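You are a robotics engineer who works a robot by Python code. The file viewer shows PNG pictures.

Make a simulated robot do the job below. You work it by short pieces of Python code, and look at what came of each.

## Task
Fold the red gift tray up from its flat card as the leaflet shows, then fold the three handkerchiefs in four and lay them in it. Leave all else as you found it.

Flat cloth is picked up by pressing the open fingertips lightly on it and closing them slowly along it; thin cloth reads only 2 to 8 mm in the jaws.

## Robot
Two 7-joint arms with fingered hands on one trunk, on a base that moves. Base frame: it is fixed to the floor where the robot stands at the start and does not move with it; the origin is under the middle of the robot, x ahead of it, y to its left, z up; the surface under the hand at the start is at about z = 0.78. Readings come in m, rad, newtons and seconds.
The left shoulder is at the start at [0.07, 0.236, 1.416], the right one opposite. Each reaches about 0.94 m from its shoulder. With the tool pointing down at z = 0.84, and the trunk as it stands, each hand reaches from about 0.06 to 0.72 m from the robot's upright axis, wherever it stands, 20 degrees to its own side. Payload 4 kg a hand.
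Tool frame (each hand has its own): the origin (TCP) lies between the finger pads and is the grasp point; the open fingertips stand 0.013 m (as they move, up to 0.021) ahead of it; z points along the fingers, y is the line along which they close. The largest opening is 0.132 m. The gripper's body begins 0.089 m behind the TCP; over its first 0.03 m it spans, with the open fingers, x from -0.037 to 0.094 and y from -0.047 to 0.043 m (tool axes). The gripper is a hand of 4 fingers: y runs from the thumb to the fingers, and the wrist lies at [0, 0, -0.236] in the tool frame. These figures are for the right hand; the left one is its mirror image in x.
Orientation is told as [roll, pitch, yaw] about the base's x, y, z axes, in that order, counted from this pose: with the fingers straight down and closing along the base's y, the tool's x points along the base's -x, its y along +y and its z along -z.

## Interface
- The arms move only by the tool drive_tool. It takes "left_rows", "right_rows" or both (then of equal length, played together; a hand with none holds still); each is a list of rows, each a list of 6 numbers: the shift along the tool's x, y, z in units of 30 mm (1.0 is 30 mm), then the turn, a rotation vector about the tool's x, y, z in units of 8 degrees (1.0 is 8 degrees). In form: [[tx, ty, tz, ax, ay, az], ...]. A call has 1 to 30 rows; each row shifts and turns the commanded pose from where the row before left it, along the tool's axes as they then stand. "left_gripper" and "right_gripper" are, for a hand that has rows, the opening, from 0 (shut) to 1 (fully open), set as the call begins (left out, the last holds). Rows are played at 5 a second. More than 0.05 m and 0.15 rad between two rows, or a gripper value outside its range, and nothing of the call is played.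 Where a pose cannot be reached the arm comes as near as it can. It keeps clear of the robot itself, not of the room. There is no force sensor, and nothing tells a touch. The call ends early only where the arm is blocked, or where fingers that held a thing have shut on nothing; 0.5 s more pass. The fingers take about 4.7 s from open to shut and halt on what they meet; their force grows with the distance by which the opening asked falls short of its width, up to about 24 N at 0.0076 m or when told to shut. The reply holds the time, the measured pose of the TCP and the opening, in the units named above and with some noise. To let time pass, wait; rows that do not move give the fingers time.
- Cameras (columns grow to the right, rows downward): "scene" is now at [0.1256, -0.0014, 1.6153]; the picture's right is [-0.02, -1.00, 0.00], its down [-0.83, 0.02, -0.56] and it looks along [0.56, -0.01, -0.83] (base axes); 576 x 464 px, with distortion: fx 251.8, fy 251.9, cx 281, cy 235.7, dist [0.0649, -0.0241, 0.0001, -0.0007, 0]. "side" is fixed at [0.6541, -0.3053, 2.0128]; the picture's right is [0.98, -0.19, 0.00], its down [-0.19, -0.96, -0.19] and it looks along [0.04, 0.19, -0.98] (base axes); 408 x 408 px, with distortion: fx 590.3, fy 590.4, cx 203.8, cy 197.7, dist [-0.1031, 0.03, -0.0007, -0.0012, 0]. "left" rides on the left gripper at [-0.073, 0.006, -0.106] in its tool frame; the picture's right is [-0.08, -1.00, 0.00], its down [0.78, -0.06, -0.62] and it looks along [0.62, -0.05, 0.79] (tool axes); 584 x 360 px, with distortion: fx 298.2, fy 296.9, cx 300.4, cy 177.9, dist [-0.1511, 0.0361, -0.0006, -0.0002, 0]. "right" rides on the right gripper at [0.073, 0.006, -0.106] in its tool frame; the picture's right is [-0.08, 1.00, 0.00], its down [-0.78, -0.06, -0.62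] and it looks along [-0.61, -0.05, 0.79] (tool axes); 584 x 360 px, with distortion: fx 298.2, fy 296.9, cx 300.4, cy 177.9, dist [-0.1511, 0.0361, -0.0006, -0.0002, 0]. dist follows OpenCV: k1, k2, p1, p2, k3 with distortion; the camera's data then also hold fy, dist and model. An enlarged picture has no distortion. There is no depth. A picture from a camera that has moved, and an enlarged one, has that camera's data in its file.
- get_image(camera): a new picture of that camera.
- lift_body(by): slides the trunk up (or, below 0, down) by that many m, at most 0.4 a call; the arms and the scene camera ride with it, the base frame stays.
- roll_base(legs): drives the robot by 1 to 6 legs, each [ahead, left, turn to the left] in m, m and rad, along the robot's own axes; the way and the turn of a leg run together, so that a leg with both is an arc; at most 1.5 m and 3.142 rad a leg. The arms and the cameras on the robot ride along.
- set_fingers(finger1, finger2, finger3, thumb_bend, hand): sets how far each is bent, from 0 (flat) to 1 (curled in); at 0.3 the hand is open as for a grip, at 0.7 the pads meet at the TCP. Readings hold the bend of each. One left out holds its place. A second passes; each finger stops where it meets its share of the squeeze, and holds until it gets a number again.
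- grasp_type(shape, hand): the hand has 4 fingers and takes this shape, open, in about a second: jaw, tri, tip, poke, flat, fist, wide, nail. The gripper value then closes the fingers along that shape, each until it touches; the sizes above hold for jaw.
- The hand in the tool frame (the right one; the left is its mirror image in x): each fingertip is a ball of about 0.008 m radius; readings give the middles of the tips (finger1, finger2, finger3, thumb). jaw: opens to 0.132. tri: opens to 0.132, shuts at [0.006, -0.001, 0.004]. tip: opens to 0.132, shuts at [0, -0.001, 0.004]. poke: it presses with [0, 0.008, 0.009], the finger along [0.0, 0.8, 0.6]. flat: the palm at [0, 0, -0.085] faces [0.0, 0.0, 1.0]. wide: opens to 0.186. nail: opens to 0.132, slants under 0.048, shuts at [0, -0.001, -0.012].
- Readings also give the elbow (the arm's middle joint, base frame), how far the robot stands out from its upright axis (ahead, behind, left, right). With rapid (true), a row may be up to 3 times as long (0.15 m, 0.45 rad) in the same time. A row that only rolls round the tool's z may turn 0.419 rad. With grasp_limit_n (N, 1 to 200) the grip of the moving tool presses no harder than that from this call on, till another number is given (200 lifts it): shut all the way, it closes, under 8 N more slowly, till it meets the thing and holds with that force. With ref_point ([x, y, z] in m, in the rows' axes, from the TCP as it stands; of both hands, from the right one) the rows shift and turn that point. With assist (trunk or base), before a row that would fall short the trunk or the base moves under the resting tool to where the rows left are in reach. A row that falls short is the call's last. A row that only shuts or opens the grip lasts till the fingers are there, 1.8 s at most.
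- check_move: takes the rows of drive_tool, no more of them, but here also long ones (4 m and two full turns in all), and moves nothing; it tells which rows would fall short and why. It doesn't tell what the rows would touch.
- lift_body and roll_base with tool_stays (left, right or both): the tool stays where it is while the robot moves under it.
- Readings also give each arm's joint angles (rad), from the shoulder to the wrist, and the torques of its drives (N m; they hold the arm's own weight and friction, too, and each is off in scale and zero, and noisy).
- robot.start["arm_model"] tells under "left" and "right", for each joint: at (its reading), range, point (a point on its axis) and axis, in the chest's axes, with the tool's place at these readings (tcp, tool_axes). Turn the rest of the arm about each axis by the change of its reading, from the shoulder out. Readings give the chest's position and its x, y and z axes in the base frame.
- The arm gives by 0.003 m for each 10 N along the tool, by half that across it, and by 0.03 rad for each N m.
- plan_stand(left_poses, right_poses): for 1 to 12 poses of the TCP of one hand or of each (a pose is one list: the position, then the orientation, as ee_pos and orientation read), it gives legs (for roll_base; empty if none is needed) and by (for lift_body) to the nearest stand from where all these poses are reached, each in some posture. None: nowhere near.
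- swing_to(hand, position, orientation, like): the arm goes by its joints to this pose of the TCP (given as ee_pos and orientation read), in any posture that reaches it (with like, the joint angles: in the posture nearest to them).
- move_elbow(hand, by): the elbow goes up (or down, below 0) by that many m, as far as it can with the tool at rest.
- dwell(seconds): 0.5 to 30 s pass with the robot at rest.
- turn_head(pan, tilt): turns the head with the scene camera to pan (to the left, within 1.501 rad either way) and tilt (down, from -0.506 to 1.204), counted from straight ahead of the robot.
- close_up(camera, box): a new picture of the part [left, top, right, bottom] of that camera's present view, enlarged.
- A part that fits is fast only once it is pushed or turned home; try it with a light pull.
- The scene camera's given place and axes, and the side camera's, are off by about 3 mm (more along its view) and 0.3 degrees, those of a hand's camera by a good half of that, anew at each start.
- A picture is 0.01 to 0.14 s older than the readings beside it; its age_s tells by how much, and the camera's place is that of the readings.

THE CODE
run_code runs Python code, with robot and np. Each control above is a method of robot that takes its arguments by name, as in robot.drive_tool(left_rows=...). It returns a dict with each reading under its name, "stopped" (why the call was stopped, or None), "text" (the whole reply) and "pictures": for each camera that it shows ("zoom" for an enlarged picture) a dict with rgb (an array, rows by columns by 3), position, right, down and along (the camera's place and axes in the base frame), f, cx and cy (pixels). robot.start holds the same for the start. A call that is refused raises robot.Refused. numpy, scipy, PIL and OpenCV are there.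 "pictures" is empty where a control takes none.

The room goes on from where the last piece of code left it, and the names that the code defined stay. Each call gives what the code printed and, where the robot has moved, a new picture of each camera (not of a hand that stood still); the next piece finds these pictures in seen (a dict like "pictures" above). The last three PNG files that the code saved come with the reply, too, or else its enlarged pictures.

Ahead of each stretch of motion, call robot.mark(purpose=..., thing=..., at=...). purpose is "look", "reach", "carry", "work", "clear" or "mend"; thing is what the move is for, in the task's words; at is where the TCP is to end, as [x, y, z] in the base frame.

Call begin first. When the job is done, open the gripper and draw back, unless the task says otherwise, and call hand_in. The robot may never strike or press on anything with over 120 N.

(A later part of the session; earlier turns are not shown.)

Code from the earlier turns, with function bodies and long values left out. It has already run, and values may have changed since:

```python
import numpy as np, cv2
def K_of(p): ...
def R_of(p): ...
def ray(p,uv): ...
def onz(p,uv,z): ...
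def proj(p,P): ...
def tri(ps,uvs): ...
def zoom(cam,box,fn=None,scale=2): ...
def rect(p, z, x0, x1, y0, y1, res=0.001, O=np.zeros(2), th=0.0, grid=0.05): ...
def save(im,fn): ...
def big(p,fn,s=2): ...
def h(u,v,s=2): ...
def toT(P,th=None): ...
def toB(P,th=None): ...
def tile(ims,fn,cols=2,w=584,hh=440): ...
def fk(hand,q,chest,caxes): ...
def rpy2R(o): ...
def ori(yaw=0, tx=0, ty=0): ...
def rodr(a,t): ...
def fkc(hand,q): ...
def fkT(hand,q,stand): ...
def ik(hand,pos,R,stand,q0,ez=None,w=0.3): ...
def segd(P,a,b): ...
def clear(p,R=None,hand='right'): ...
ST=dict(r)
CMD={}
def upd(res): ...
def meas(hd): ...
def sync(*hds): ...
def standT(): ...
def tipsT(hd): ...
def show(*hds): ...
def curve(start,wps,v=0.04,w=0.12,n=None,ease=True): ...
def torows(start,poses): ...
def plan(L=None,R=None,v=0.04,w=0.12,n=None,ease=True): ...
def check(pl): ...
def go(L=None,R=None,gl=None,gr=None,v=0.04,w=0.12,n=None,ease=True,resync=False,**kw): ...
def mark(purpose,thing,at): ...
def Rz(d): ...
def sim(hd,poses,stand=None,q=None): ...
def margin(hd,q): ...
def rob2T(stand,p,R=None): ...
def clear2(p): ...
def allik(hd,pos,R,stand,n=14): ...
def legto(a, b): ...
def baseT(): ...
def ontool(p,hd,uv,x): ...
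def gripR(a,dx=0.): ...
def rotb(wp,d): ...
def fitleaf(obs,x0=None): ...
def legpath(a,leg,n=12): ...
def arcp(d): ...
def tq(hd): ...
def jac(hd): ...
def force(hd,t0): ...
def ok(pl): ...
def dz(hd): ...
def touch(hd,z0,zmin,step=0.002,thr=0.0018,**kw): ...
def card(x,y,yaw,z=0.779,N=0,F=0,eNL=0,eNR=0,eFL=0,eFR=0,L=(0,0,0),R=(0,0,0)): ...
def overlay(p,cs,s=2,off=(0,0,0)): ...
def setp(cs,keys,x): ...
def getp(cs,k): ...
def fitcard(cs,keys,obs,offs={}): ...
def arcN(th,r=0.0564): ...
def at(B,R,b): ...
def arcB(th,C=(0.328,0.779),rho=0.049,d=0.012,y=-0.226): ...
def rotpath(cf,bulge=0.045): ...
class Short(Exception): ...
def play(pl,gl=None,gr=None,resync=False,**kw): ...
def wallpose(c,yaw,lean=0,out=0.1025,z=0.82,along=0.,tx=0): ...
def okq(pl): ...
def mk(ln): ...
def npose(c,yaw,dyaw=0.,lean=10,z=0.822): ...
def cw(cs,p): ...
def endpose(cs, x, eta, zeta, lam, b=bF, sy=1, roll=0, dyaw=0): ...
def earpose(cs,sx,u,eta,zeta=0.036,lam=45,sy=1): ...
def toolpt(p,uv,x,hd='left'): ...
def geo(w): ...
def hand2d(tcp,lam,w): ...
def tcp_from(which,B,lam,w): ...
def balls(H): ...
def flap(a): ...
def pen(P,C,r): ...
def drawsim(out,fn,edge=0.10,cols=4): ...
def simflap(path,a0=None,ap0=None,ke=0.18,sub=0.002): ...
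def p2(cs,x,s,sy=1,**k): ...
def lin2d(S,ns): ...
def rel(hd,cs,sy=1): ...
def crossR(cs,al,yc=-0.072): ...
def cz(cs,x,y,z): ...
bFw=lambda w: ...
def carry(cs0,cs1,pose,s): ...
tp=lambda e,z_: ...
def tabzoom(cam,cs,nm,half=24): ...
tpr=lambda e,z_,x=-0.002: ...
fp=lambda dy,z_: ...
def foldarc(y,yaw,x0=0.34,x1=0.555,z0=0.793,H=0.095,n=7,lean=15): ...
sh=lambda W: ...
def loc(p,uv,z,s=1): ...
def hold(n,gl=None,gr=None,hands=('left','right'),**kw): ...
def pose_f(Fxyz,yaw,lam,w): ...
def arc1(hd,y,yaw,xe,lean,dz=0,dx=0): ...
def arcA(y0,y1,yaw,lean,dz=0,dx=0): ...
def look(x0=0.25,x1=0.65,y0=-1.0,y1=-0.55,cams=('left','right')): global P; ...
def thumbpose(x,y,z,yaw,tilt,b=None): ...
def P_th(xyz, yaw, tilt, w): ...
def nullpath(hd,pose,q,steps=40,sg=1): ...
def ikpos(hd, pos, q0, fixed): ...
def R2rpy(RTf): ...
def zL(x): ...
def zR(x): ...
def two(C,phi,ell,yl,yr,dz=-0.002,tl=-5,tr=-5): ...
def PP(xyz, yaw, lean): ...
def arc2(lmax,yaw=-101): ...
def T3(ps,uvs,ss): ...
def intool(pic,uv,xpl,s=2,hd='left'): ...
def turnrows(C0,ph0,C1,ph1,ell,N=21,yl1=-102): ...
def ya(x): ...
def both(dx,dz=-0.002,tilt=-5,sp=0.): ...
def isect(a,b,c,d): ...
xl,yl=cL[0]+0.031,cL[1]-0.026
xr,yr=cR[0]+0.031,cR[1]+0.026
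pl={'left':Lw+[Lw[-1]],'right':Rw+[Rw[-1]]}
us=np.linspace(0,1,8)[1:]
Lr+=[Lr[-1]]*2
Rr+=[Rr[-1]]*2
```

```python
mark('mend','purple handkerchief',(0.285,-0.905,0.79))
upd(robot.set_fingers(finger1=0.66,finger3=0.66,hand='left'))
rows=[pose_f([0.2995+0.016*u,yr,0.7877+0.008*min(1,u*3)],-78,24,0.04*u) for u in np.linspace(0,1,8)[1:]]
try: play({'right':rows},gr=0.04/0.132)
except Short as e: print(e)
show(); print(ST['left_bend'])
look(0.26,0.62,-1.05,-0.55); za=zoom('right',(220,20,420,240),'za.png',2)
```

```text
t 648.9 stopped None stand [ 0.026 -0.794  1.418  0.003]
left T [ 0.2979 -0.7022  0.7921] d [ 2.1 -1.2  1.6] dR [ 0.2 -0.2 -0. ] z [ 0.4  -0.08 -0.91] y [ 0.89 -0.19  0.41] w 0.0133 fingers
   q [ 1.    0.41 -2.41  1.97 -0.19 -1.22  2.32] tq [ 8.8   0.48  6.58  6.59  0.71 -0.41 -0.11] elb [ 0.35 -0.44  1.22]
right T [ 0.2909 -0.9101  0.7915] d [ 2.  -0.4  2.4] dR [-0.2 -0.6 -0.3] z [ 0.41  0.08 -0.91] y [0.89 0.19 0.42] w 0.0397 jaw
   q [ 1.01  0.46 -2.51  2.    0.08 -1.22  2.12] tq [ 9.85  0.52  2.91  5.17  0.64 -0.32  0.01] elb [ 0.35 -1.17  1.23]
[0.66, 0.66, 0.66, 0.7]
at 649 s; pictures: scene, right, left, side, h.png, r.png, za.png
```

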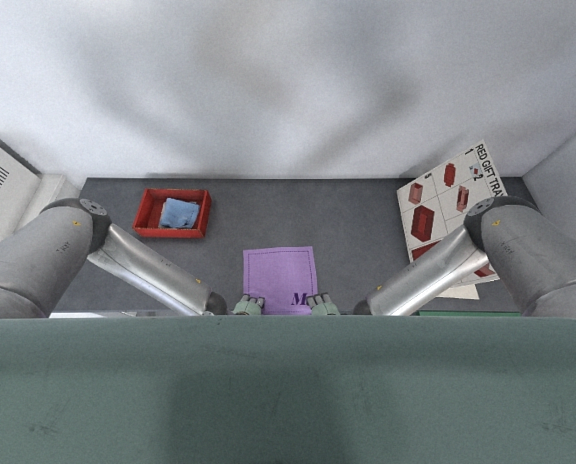

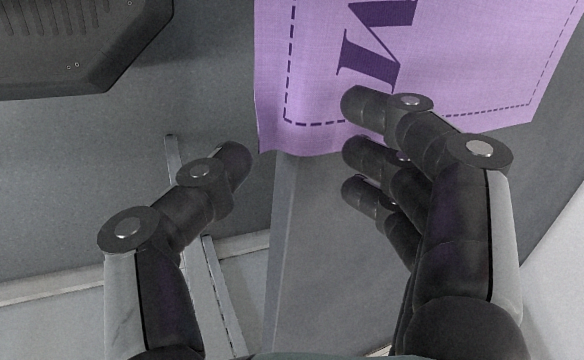

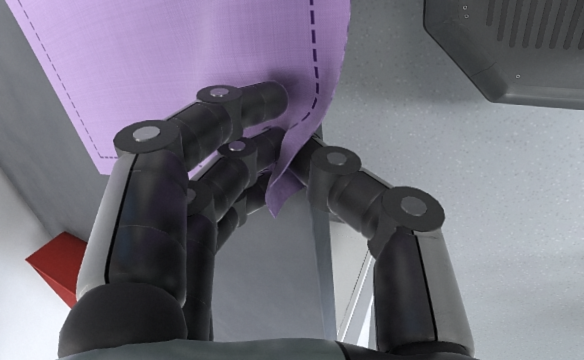

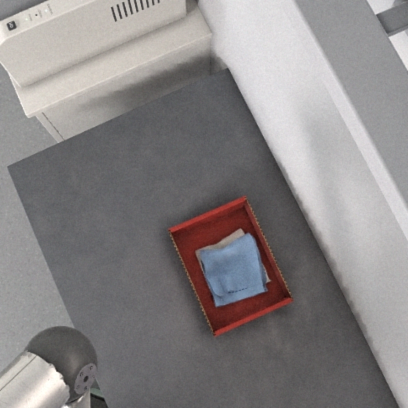

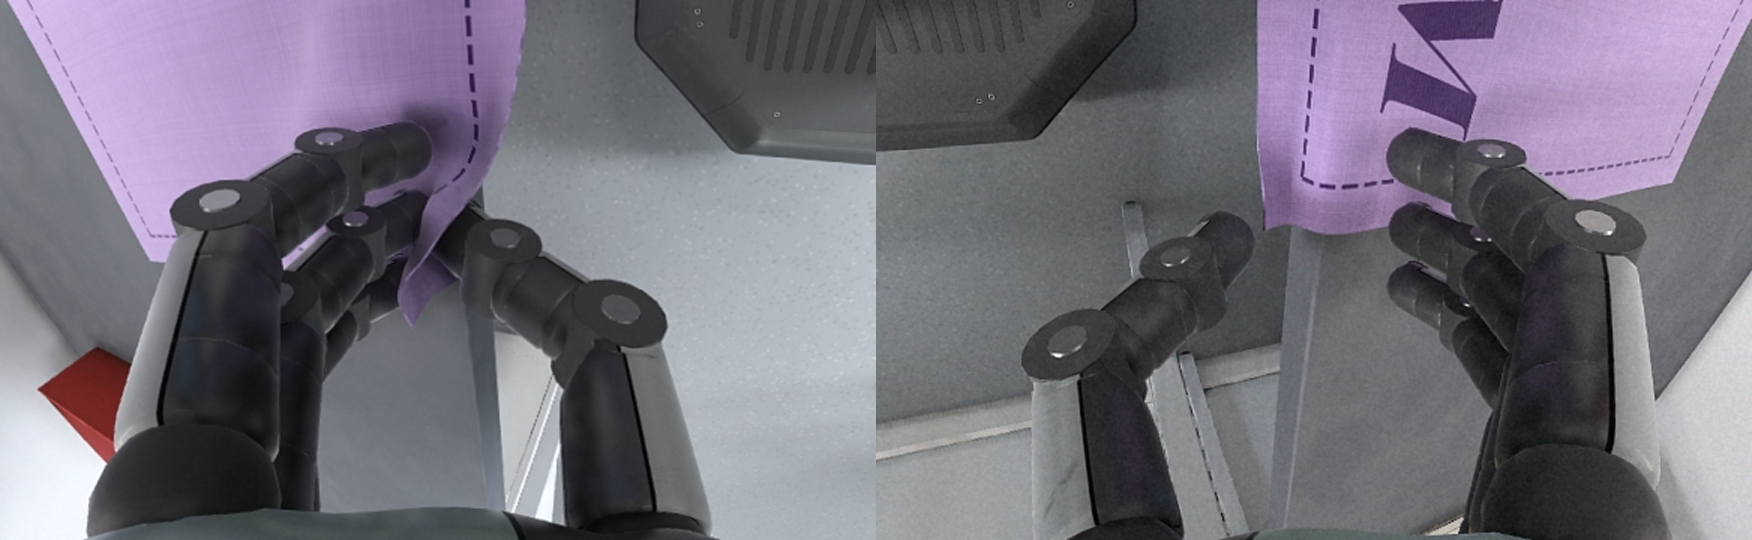

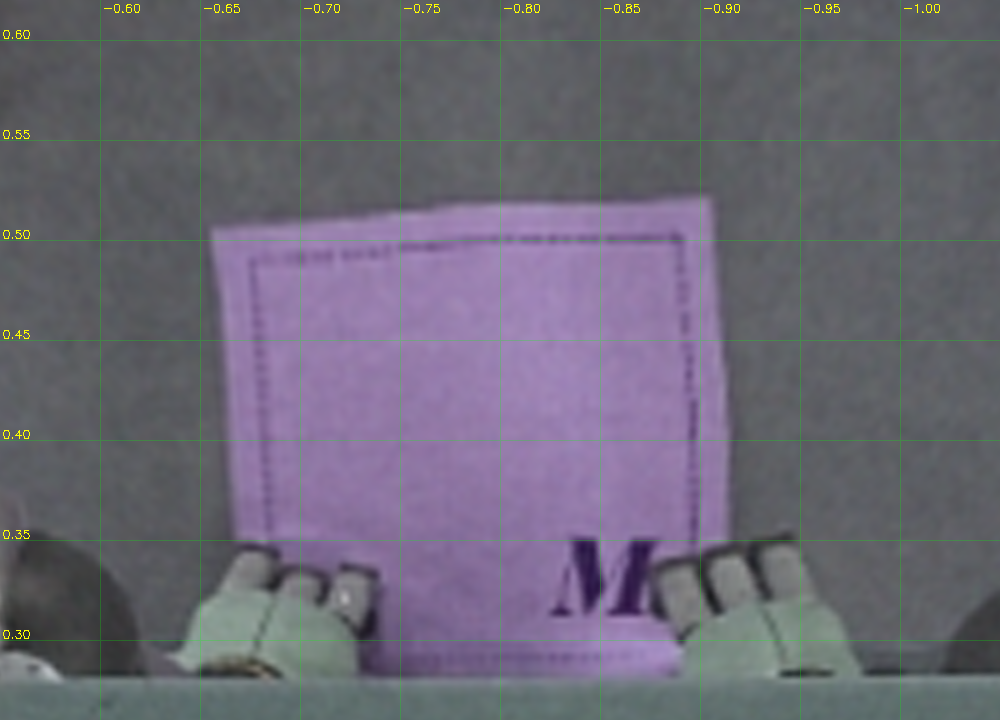

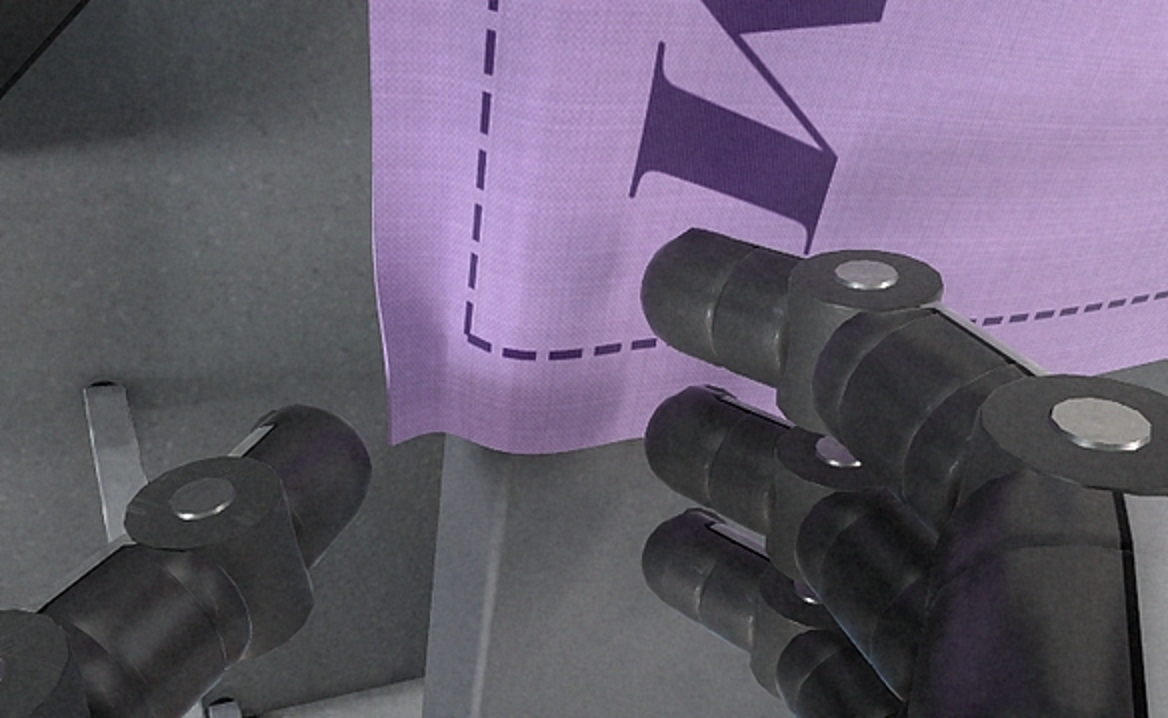

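```python
for nm,uv,zz in (('corner',(392,443),0.775),('hem',(372,200),0.775),('side',(640,440),0.7765),('stitch',(470,338),0.778),('edge',(505,480),0.7745)): print(nm,np.round(loc(za,uv,zz,2),4))
for yaw,tl,y_ in ((-72,28,-0.893),(-68,28,-0.893),(-72,26,-0.893),(-72,28,-0.897)):
    pl=plan(R=[pose_f([0.309,y_,0.795],yaw,tl,0.04),pose_f([0.3065,y_,0.7822],yaw,tl,0.04)],v=0.008)
    print(yaw,tl,y_,okq(pl),np.round(sim('right',pl['right'])[-1][0],2))
    pr=pl['right'][-1]; pl_=CMD['left']
    print('  cams',np.round(pr[0]+pr[1]@[0.073,0.006,-0.106],3),np.round(pl_[0]+pl_[1]@[-0.073,0.006,-0.106],3))
pr=CMD['right']; print(np.round(pr[0]+pr[1]@[0.073,0.006,-0.106],3))
```

```text
corner [ 0.2771 -0.9143  0.775 ]
hem [ 0.2731 -0.8787  0.775 ]
side [ 0.3207 -0.9185  0.7765]
stitch [ 0.287 -0.897  0.778]
edge [ 0.297  -0.9241  0.7745]
-72 28 -0.893 (True, '') [ 0.88  0.47 -2.56  1.91  0.6  -1.14  1.57]
  cams [ 0.216 -0.846  0.87 ] [ 0.244 -0.765  0.89 ]
-68 28 -0.893 (True, '') [ 0.88  0.5  -2.56  1.91  0.6  -1.09  1.49]
  cams [ 0.213 -0.852  0.87 ] [ 0.244 -0.765  0.89 ]
-72 26 -0.893 (True, '') [ 0.94  0.45 -2.56  1.93  0.39 -1.15  1.78]
  cams [ 0.219 -0.845  0.873] [ 0.244 -0.765  0.89 ]
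-72 28 -0.897 (True, '') [ 0.87  0.49 -2.56  1.91  0.62 -1.13  1.54]
  cams [ 0.216 -0.85   0.87 ] [ 0.244 -0.765  0.89 ]
[ 0.237 -0.846  0.888]
at 649 s; pictures: scene, side
```

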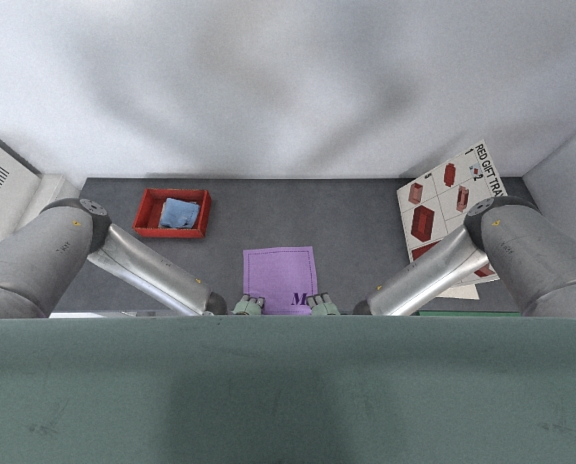

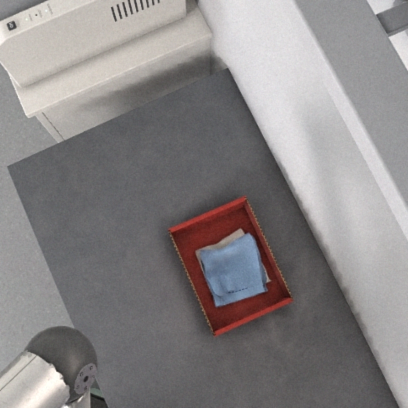

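```python
yr=-0.8905; ywr=-76
pl=plan(R=[pose_f([0.310,yr,0.795],ywr,26,0.04),pose_f([0.3065,yr,0.7822],ywr,26,0.04)],v=0.007); print(okq(pl))
try: play(pl)
except Short as e: print(e)
show('right'); print(np.round(tipsT('right'),4))
za=zoom('right',(220,20,420,240),'za.png',2)
```

```text
(True, '')
t 650.3 stopped None stand [ 0.025 -0.794  1.416  0.003]
right T [ 0.2826 -0.8981  0.7777] d [ 2.2 -1.1  3.1] dR [ 0.  -0.6 -0.5] z [ 0.44  0.1  -0.89] y [0.87 0.21 0.45] w 0.0403 jaw
   q [ 0.96  0.41 -2.57  1.94  0.34 -1.23  1.92] tq [ 9.36  0.31  2.13  4.44  0.45  0.14 -0.03] elb [ 0.34 -1.15  1.21]
[[ 0.3052 -0.8698  0.7854]
 [ 0.3092 -0.8915  0.7866]
 [ 0.3157 -0.9138  0.7865]
 [ 0.2582 -0.9044  0.7619]]
at 650 s; pictures: scene, right, side, za.png
```

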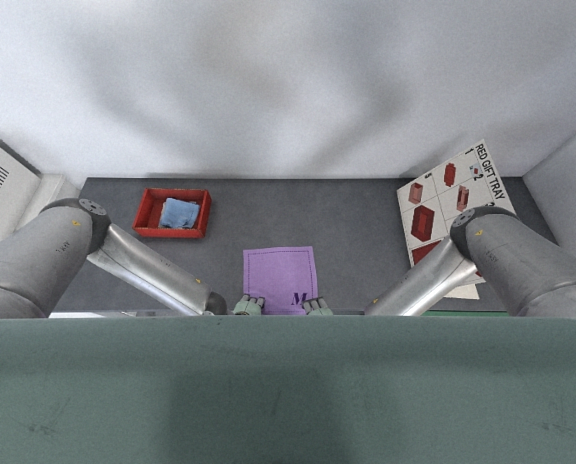

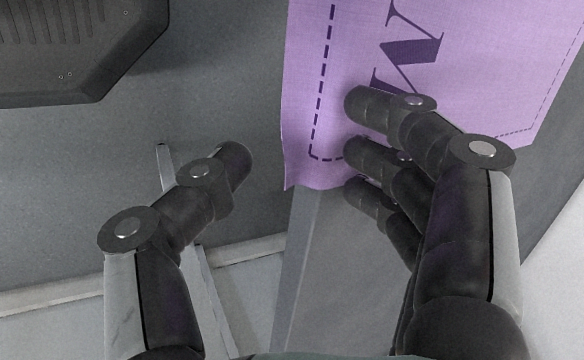

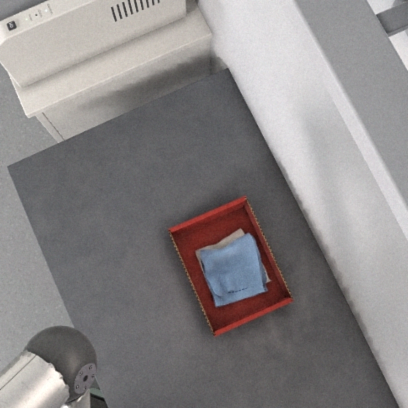

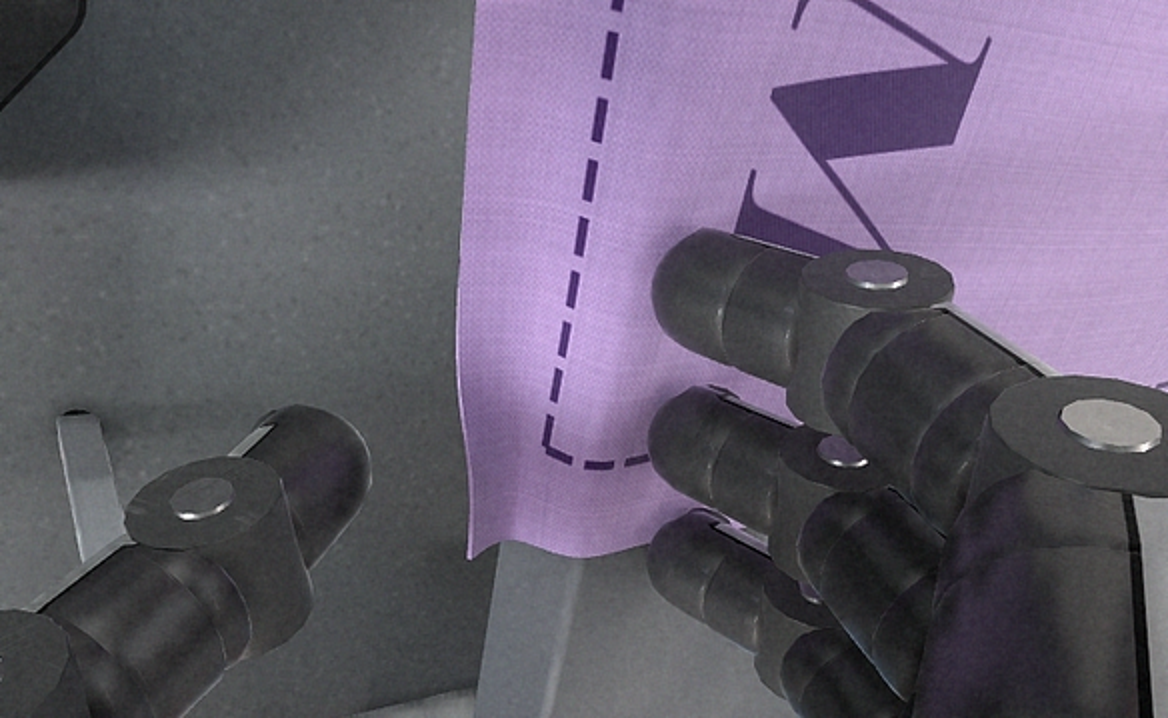

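```python
Rr=[pose_f([0.3055-0.0058*u,yr,0.7830+0.0045*u*u],ywr,26-1*u,0.04*(1-u)) for u in us]; Rr+=[Rr[-1]]*2
mark('work','purple handkerchief',Rr[-1][0])
try: play({'right':Rr},gr=0,grasp_limit_n=14)
except Short as e: print(e)
print(ST['right_bend']); show('right')
za=zoom('right',(220,20,420,240),'za.png',2)
```

```text
[0.72, 0.69, 0.71, 0.7]
t 652.6 stopped None stand [ 0.026 -0.795  1.417  0.003]
right T [ 0.2934 -0.8932  0.7909] d [ 2.3 -0.6  2. ] dR [ 0.2 -0.8 -0.4] z [ 0.42  0.1  -0.9 ] y [0.88 0.21 0.43] w 0.0 jaw
   q [ 0.9   0.52 -2.42  1.98  0.31 -1.21  1.77] tq [ 9.92  1.63  2.91  5.64  0.75 -0.2   0.  ] elb [ 0.32 -1.18  1.2 ]
at 653 s; pictures: scene, right, side, za.png
```

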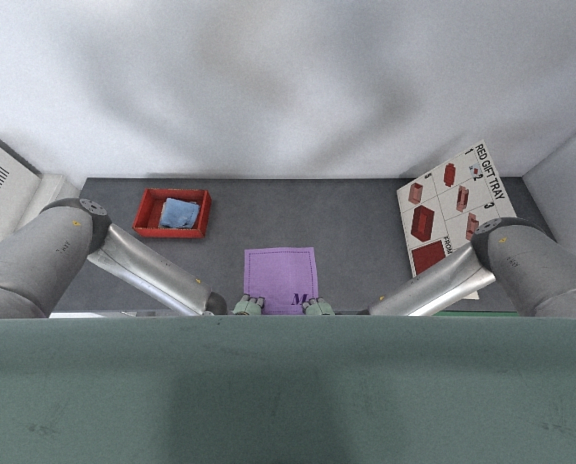

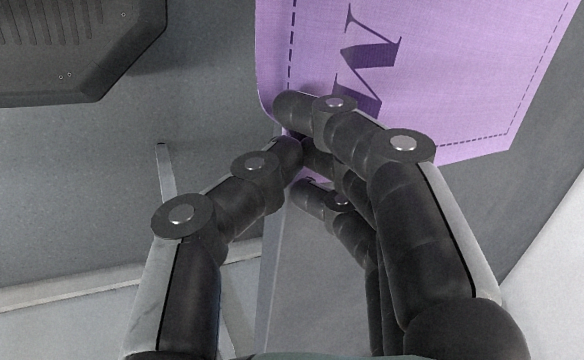

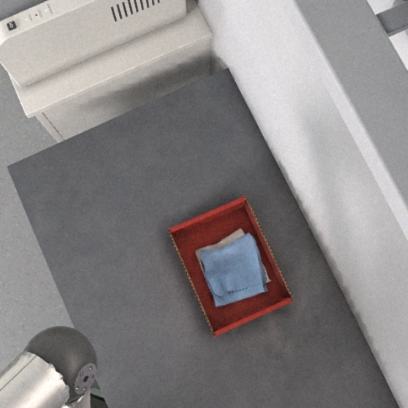

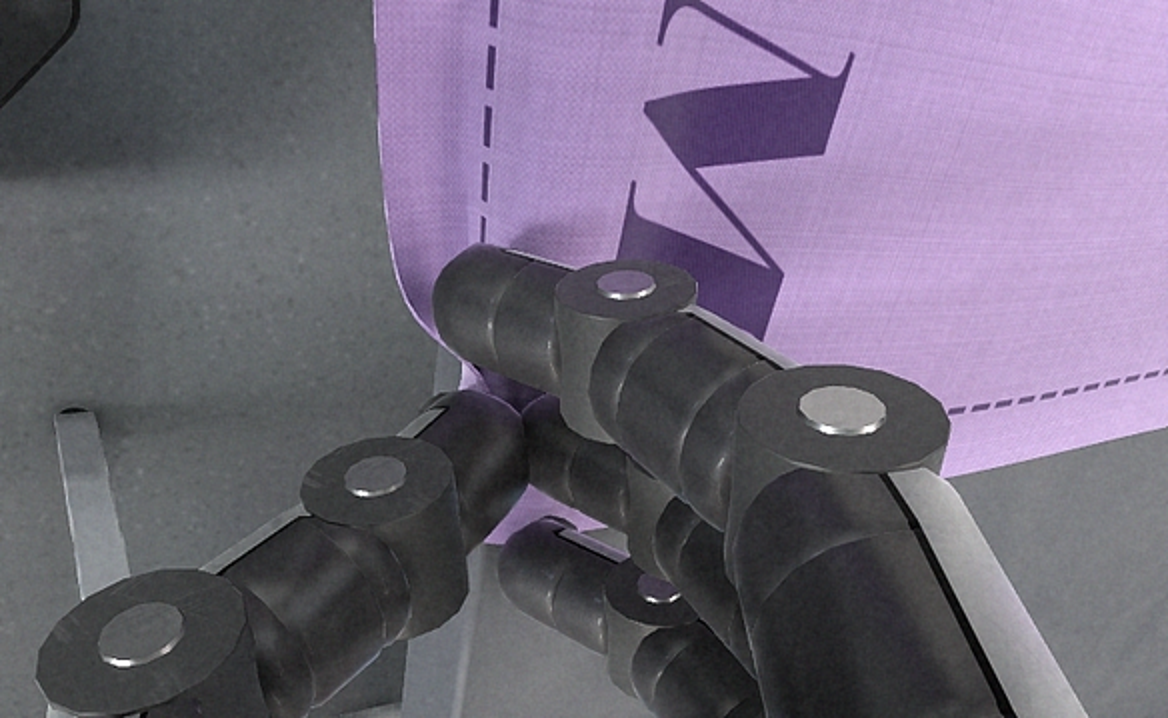

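```python
mark('mend','purple handkerchief',(0.29,-0.895,0.78))
rows=[]
for u in np.linspace(0,1,14)[1:]:
    w_=0.07*u; rows.append(pose_f([0.2997+0.030*u,yr+0.006*u,0.7875+0.004*min(1,u*4)],ywr,25+1*u,w_))
pl={'right':rows}; print(okq(pl))
try: play(pl,gr=0.07/0.132)
except Short as e: print(e)
show('right'); print(np.round(tipsT('right'),4))
za0=zoom('right',(160,20,420,240),'za.png',2)
```

```text
(True, '')
t 656.4 stopped None stand [ 0.025 -0.795  1.417  0.003]
right T [ 0.2925 -0.8956  0.7784] d [ 1.9 -1.3  1. ] dR [-0.1 -0.3 -0.4] z [ 0.43  0.1  -0.9 ] y [0.87 0.21 0.44] w 0.0696 jaw
   q [ 0.77  0.57 -2.32  1.93  0.48 -1.17  1.52] tq [8.66 1.49 2.65 5.9  0.77 0.1  0.04] elb [ 0.29 -1.2   1.18]
[[ 0.3262 -0.8635  0.7924]
 [ 0.3321 -0.8856  0.7933]
 [ 0.3381 -0.9085  0.7926]
 [ 0.2554 -0.9044  0.7546]]
at 656 s; pictures: scene, right, side, za.png
```

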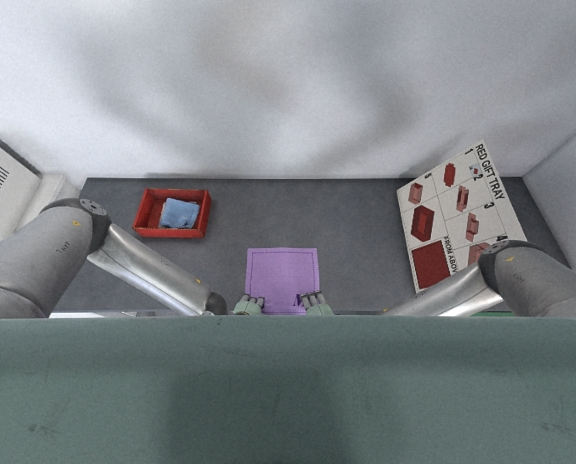

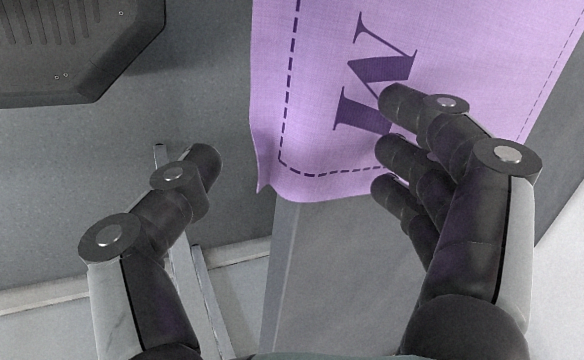

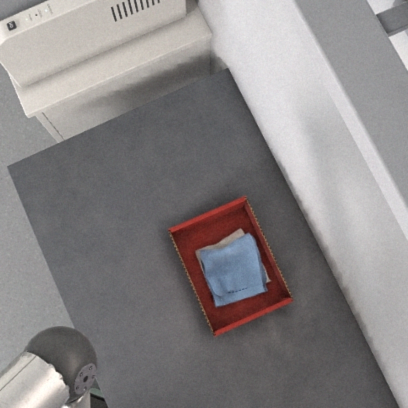

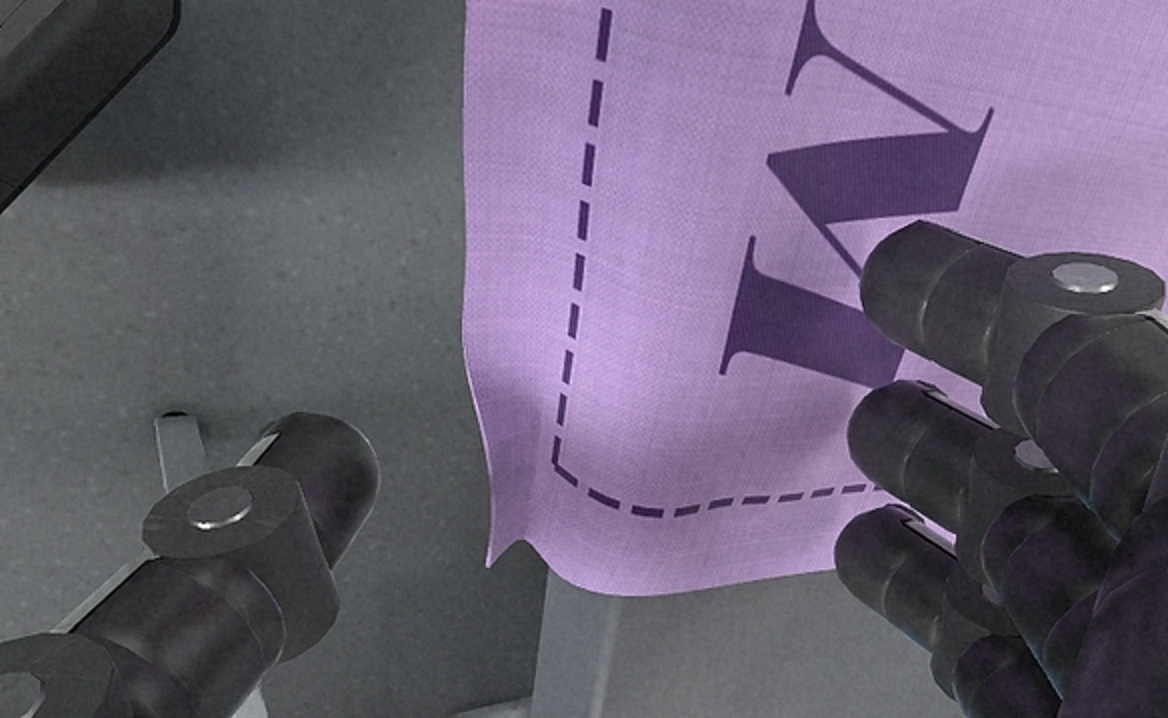

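```python
T0=tipsT('right')[3]-np.array([0.0019,-0.0013,0.001])
rows=[P_th(T0+(np.array([0.266,-0.903,0.7445])-T0)*u,ywr,26,0.07+0.02*min(1,u*1.3)) for u in np.linspace(0,1,6)[1:]]
pl={'right':rows}; print(okq(pl)); print(np.round(rows[-1][0]+rows[-1][1]@np.array([0,0.0525,0.005]),4))
try: play(pl,gr=0.09/0.132)
except Short as e: print(e)
show('right'); print(np.round(tipsT('right'),4))
za1=zoom('right',(160,20,420,240),'za.png',2)
```

```text
(True, '')
[ 0.3589 -0.8798  0.7901]
t 657.9 stopped None stand [ 0.026 -0.795  1.417  0.003]
right T [ 0.3138 -0.8929  0.7733] d [ 2.8 -1.1  1.8] dR [-0.1 -0.3 -0.4] z [ 0.43  0.1  -0.9 ] y [0.87 0.21 0.44] w 0.0879 jaw
   q [ 0.74  0.6  -2.21  1.9   0.35 -1.13  1.54] tq [8.19 1.59 3.27 5.64 0.79 0.08 0.01] elb [ 0.28 -1.21  1.18]
[[ 0.3568 -0.8583  0.7924]
 [ 0.362  -0.8813  0.7925]
 [ 0.368  -0.9033  0.7919]
 [ 0.2679 -0.9035  0.7462]]
at 658 s; pictures: scene, right, side, za.png
```

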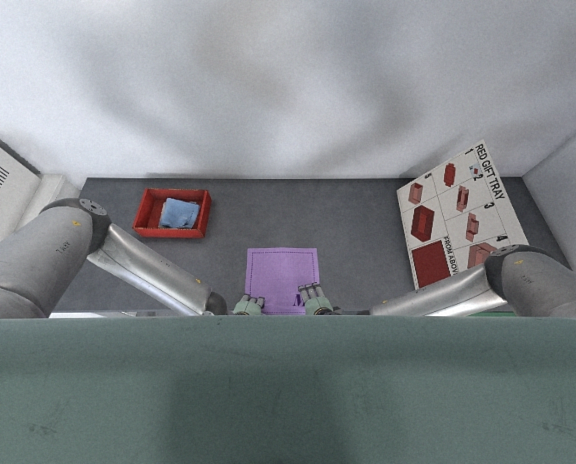

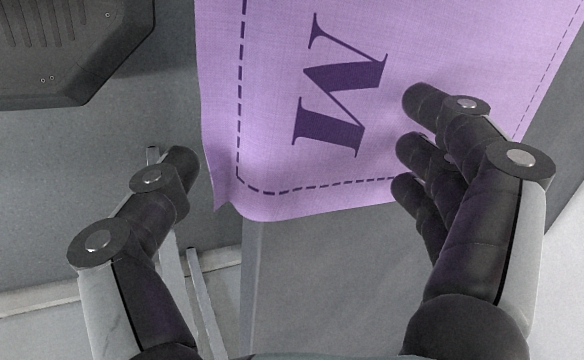

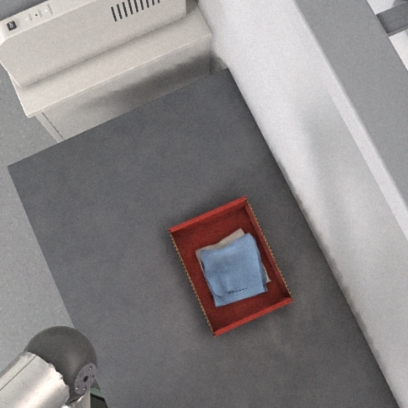

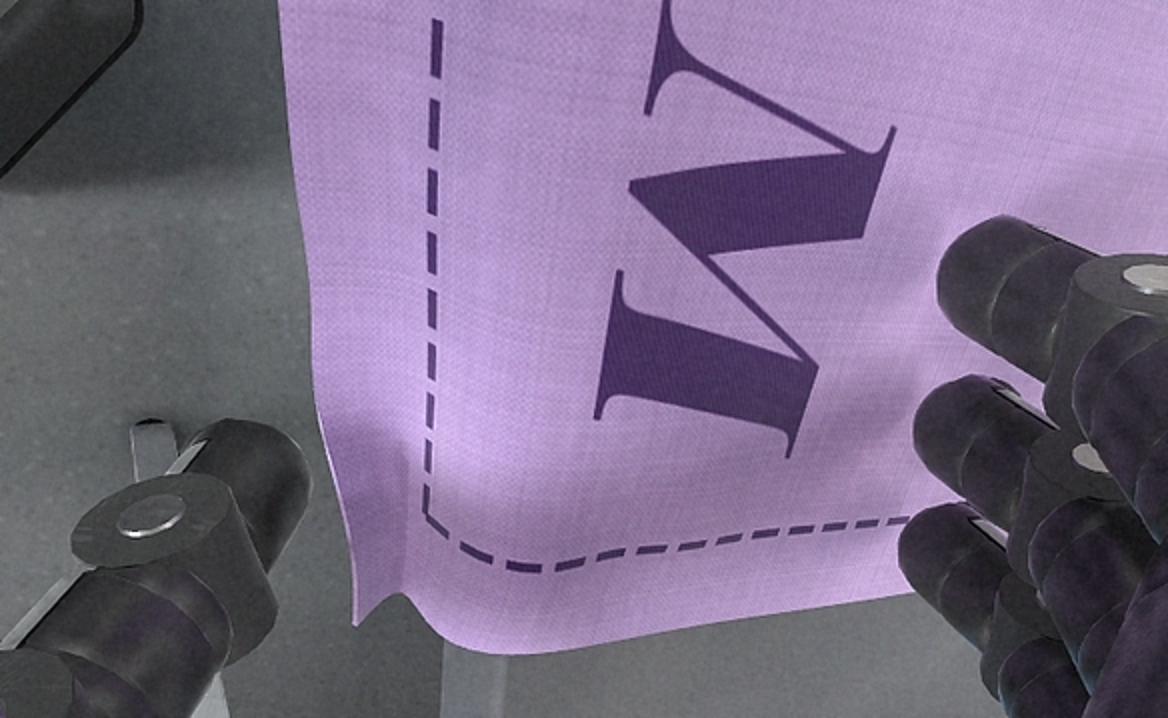

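```python
for nm,a,b in (('corner',(488,567),(356,626)),('valley',(523,540),(402,594)),('stitch corner',(557,466),(428,517)),('M serif',(722,374),(597,418)),('hem kink',(465,350),(316,395))):
    print(nm,T3([za0,za1],[a,b],[2,2]))
```

```text
corner (array([ 0.2764, -0.9173,  0.769 ]), array([0., 0.]))
valley (array([ 0.2844, -0.9175,  0.7632]), array([0., 0.]))
stitch corner (array([ 0.2866, -0.9012,  0.7679]), array([0., 0.]))
M serif (array([ 0.3045, -0.8821,  0.7796]), array([0.0002, 0.0002]))
hem kink (array([ 0.2736, -0.8847,  0.7616]), array([0.0001, 0.0001]))
at 658 s; pictures: none, as the robot has not moved
```

```python
rows=[P_th([0.266+0.0135*u,-0.903+0.007*u,0.7445],ywr,26,0.09) for u in (0.3,0.7,1.0)]
try: play({'right':rows})
except Short as e: print(e)
def thz(w_): return 0.7901-(w_+0.016)*np.sin(np.radians(26))+0.001*np.cos(np.radians(26))
rows=[P_th([0.2795,-0.896,thz(w_)],ywr,26,w_) for w_ in np.linspace(0.09,0.04,10)[1:]]
mark('work','purple handkerchief',(0.293,-0.894,0.79))
try: play({'right':rows},gr=0.04/0.132)
except Short as e: print(e)
show('right'); print(np.round(tipsT('right'),4))
za=zoom('right',(160,20,420,240),'za.png',2)
```

```text
t 661.2 stopped None stand [ 0.026 -0.795  1.417  0.003]
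right T [ 0.3058 -0.8906  0.7844] d [ 3.1 -0.4  1.9] dR [-0.1 -0.6 -0.3] z [ 0.44  0.1  -0.89] y [0.87 0.21 0.45] w 0.0394 jaw
   q [ 0.76  0.59 -2.26  1.93  0.43 -1.17  1.5 ] tq [ 8.77  2.2   2.8   6.26  0.76 -0.06 -0.04] elb [ 0.29 -1.2   1.18]
[[ 0.3269 -0.862   0.7928]
 [ 0.3322 -0.8834  0.7929]
 [ 0.3379 -0.9062  0.7916]
 [ 0.2814 -0.8965  0.7678]]
at 661 s; pictures: scene, right, side, za.png
```

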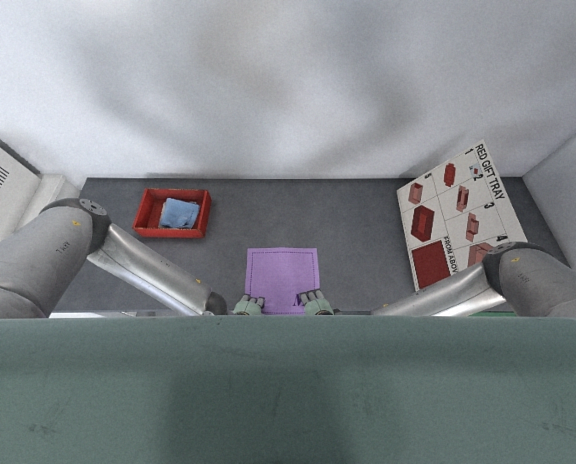

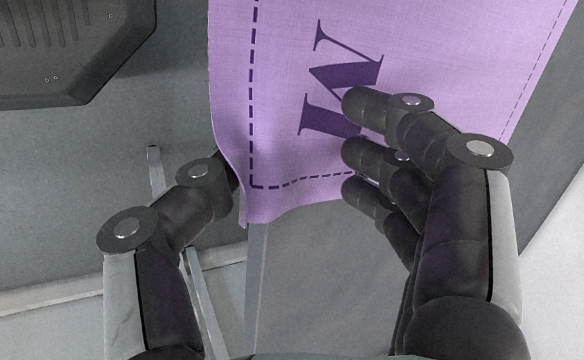

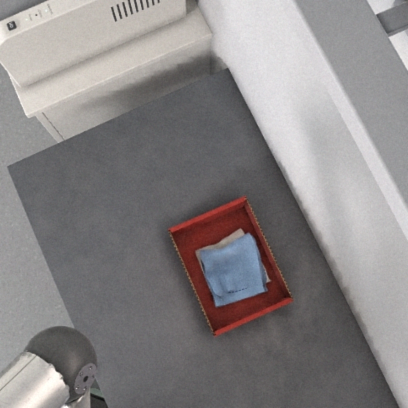

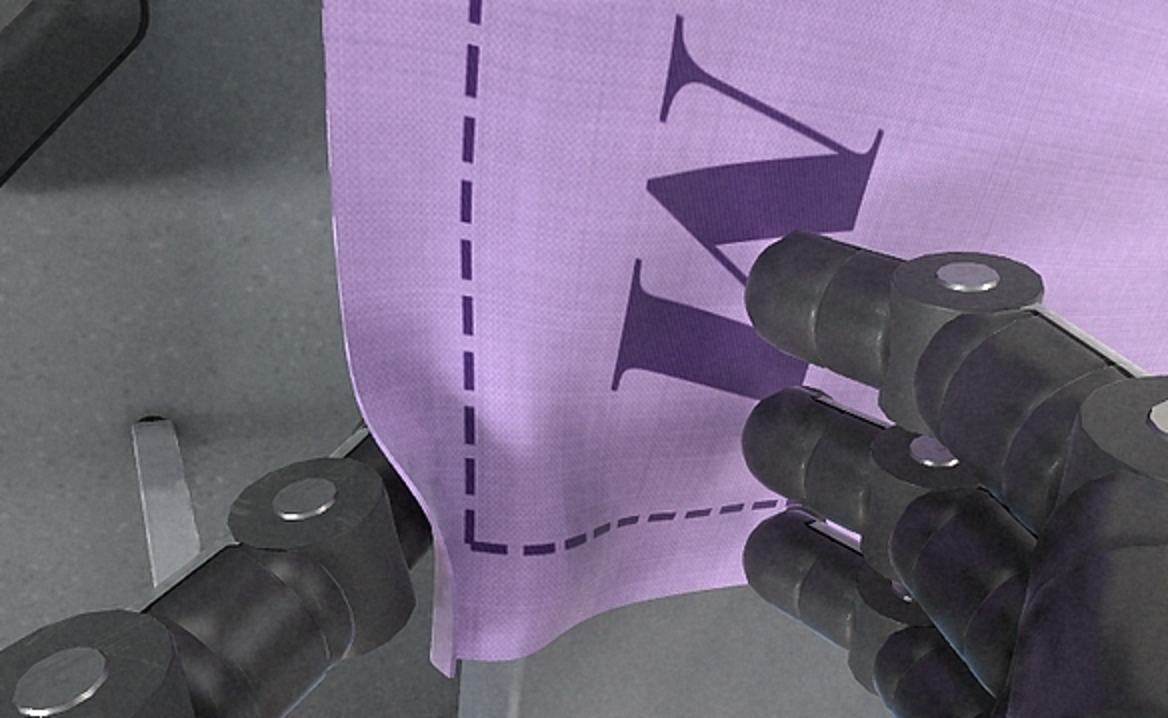

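```python
rows=[P_th([0.2795+0.003*u*u,-0.896,thz(0.04*(1-u))-0.0022*min(1,3*u)],ywr,26,0.04*(1-u)) for u in us]; rows+=[rows[-1]]*2
try: play({'right':rows},gr=0,grasp_limit_n=14)
except Short as e: print(e)
show('right'); print(np.round(tipsT('right'),4),ST['right_bend'])
za=zoom('right',(160,20,420,240),'za.png',2)
```

```text
t 663.5 stopped None stand [ 0.025 -0.795  1.417  0.003]
right T [ 0.2905 -0.8954  0.7913] d [ 2.3 -0.8  2.2] dR [-0.1 -0.5 -0.2] z [ 0.43  0.1  -0.9 ] y [0.87 0.22 0.45] w 0.0 jaw
   q [ 0.71  0.61 -2.27  1.97  0.6  -1.18  1.34] tq [7.84 1.76 2.46 6.03 0.68 0.07 0.05] elb [ 0.27 -1.21  1.18]
[[ 0.2869 -0.8723  0.7882]
 [ 0.3017 -0.8936  0.7892]
 [ 0.2978 -0.9178  0.7871]
 [ 0.2857 -0.8963  0.7828]] [0.73, 0.69, 0.73, 0.7]
at 664 s; pictures: scene, right, side, za.png
```

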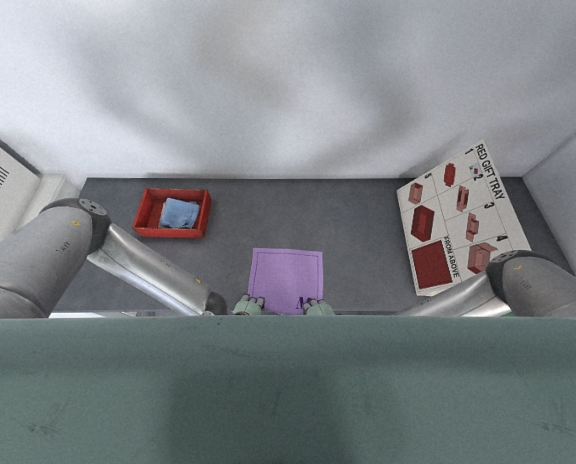

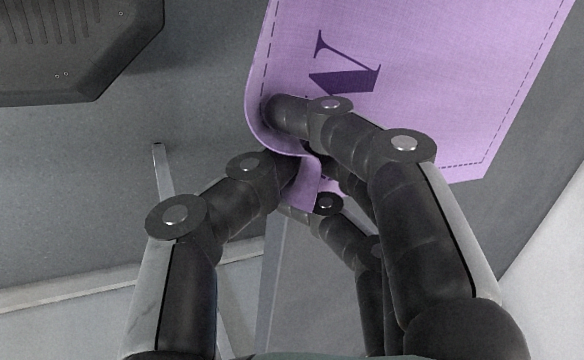

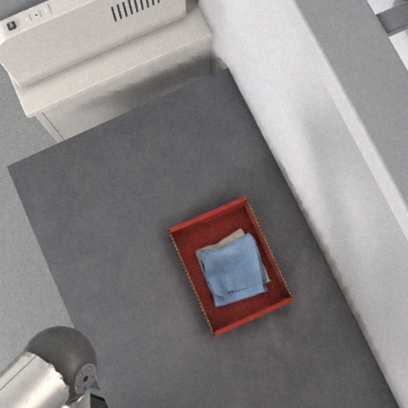

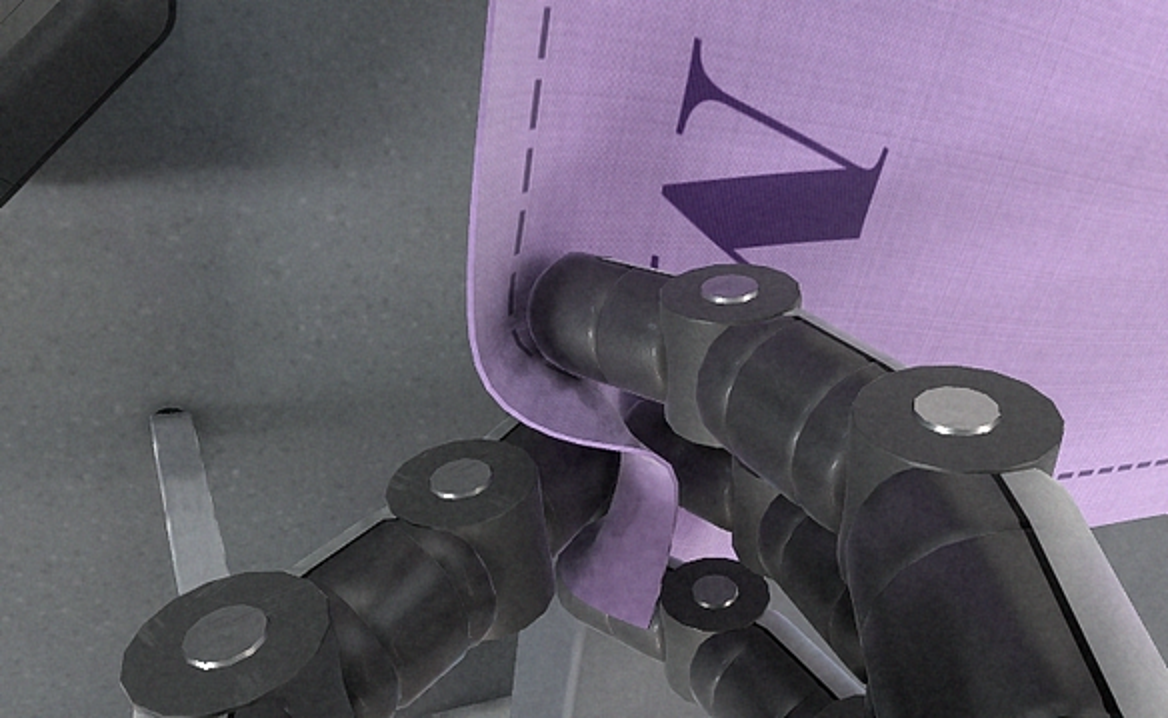

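```python
upd(robot.set_fingers(finger1=0.66,finger3=0.66,hand='right'))
try: go(L=[PP([0.302,-0.700,0.806],-102,-21)],R=[PP([0.295,-0.896,0.804],-77,-21)],n=3,ease=False)
except Short as e: print(e)
show(); print(ST['left_bend'],ST['right_bend'])
look(0.26,0.62,-1.05,-0.55)
```

```text
t 666.9 stopped None stand [ 0.026 -0.795  1.417  0.003]
left T [ 0.303  -0.7022  0.8117] d [ 1.7 -2.4  1.1] dR [-0.1 -0.5  0.1] z [ 0.36 -0.08 -0.93] y [ 0.91 -0.19  0.37] w 0.013 fingers
   q [ 0.94  0.53 -2.2   2.03 -0.41 -1.2   2.31] tq [ 7.67  0.66  6.04  8.2   0.43 -0.04 -0.16] elb [ 0.33 -0.4   1.22]
right T [ 0.2961 -0.897   0.8101] d [ 1.8 -0.9  1.5] dR [ 0.1 -0.4 -0.1] z [ 0.36  0.08 -0.93] y [0.91 0.21 0.37] w 0.0165 fingers
   q [ 0.56  0.74 -1.9   2.05  0.16 -1.21  1.45] tq [ 7.42  2.97  2.99  6.99  0.64 -0.04 -0.01] elb [ 0.23 -1.24  1.18]
[0.66, 0.66, 0.66, 0.7] [0.66, 0.68, 0.67, 0.7]
at 667 s; pictures: scene, right, left, side, h.png, r.png
```

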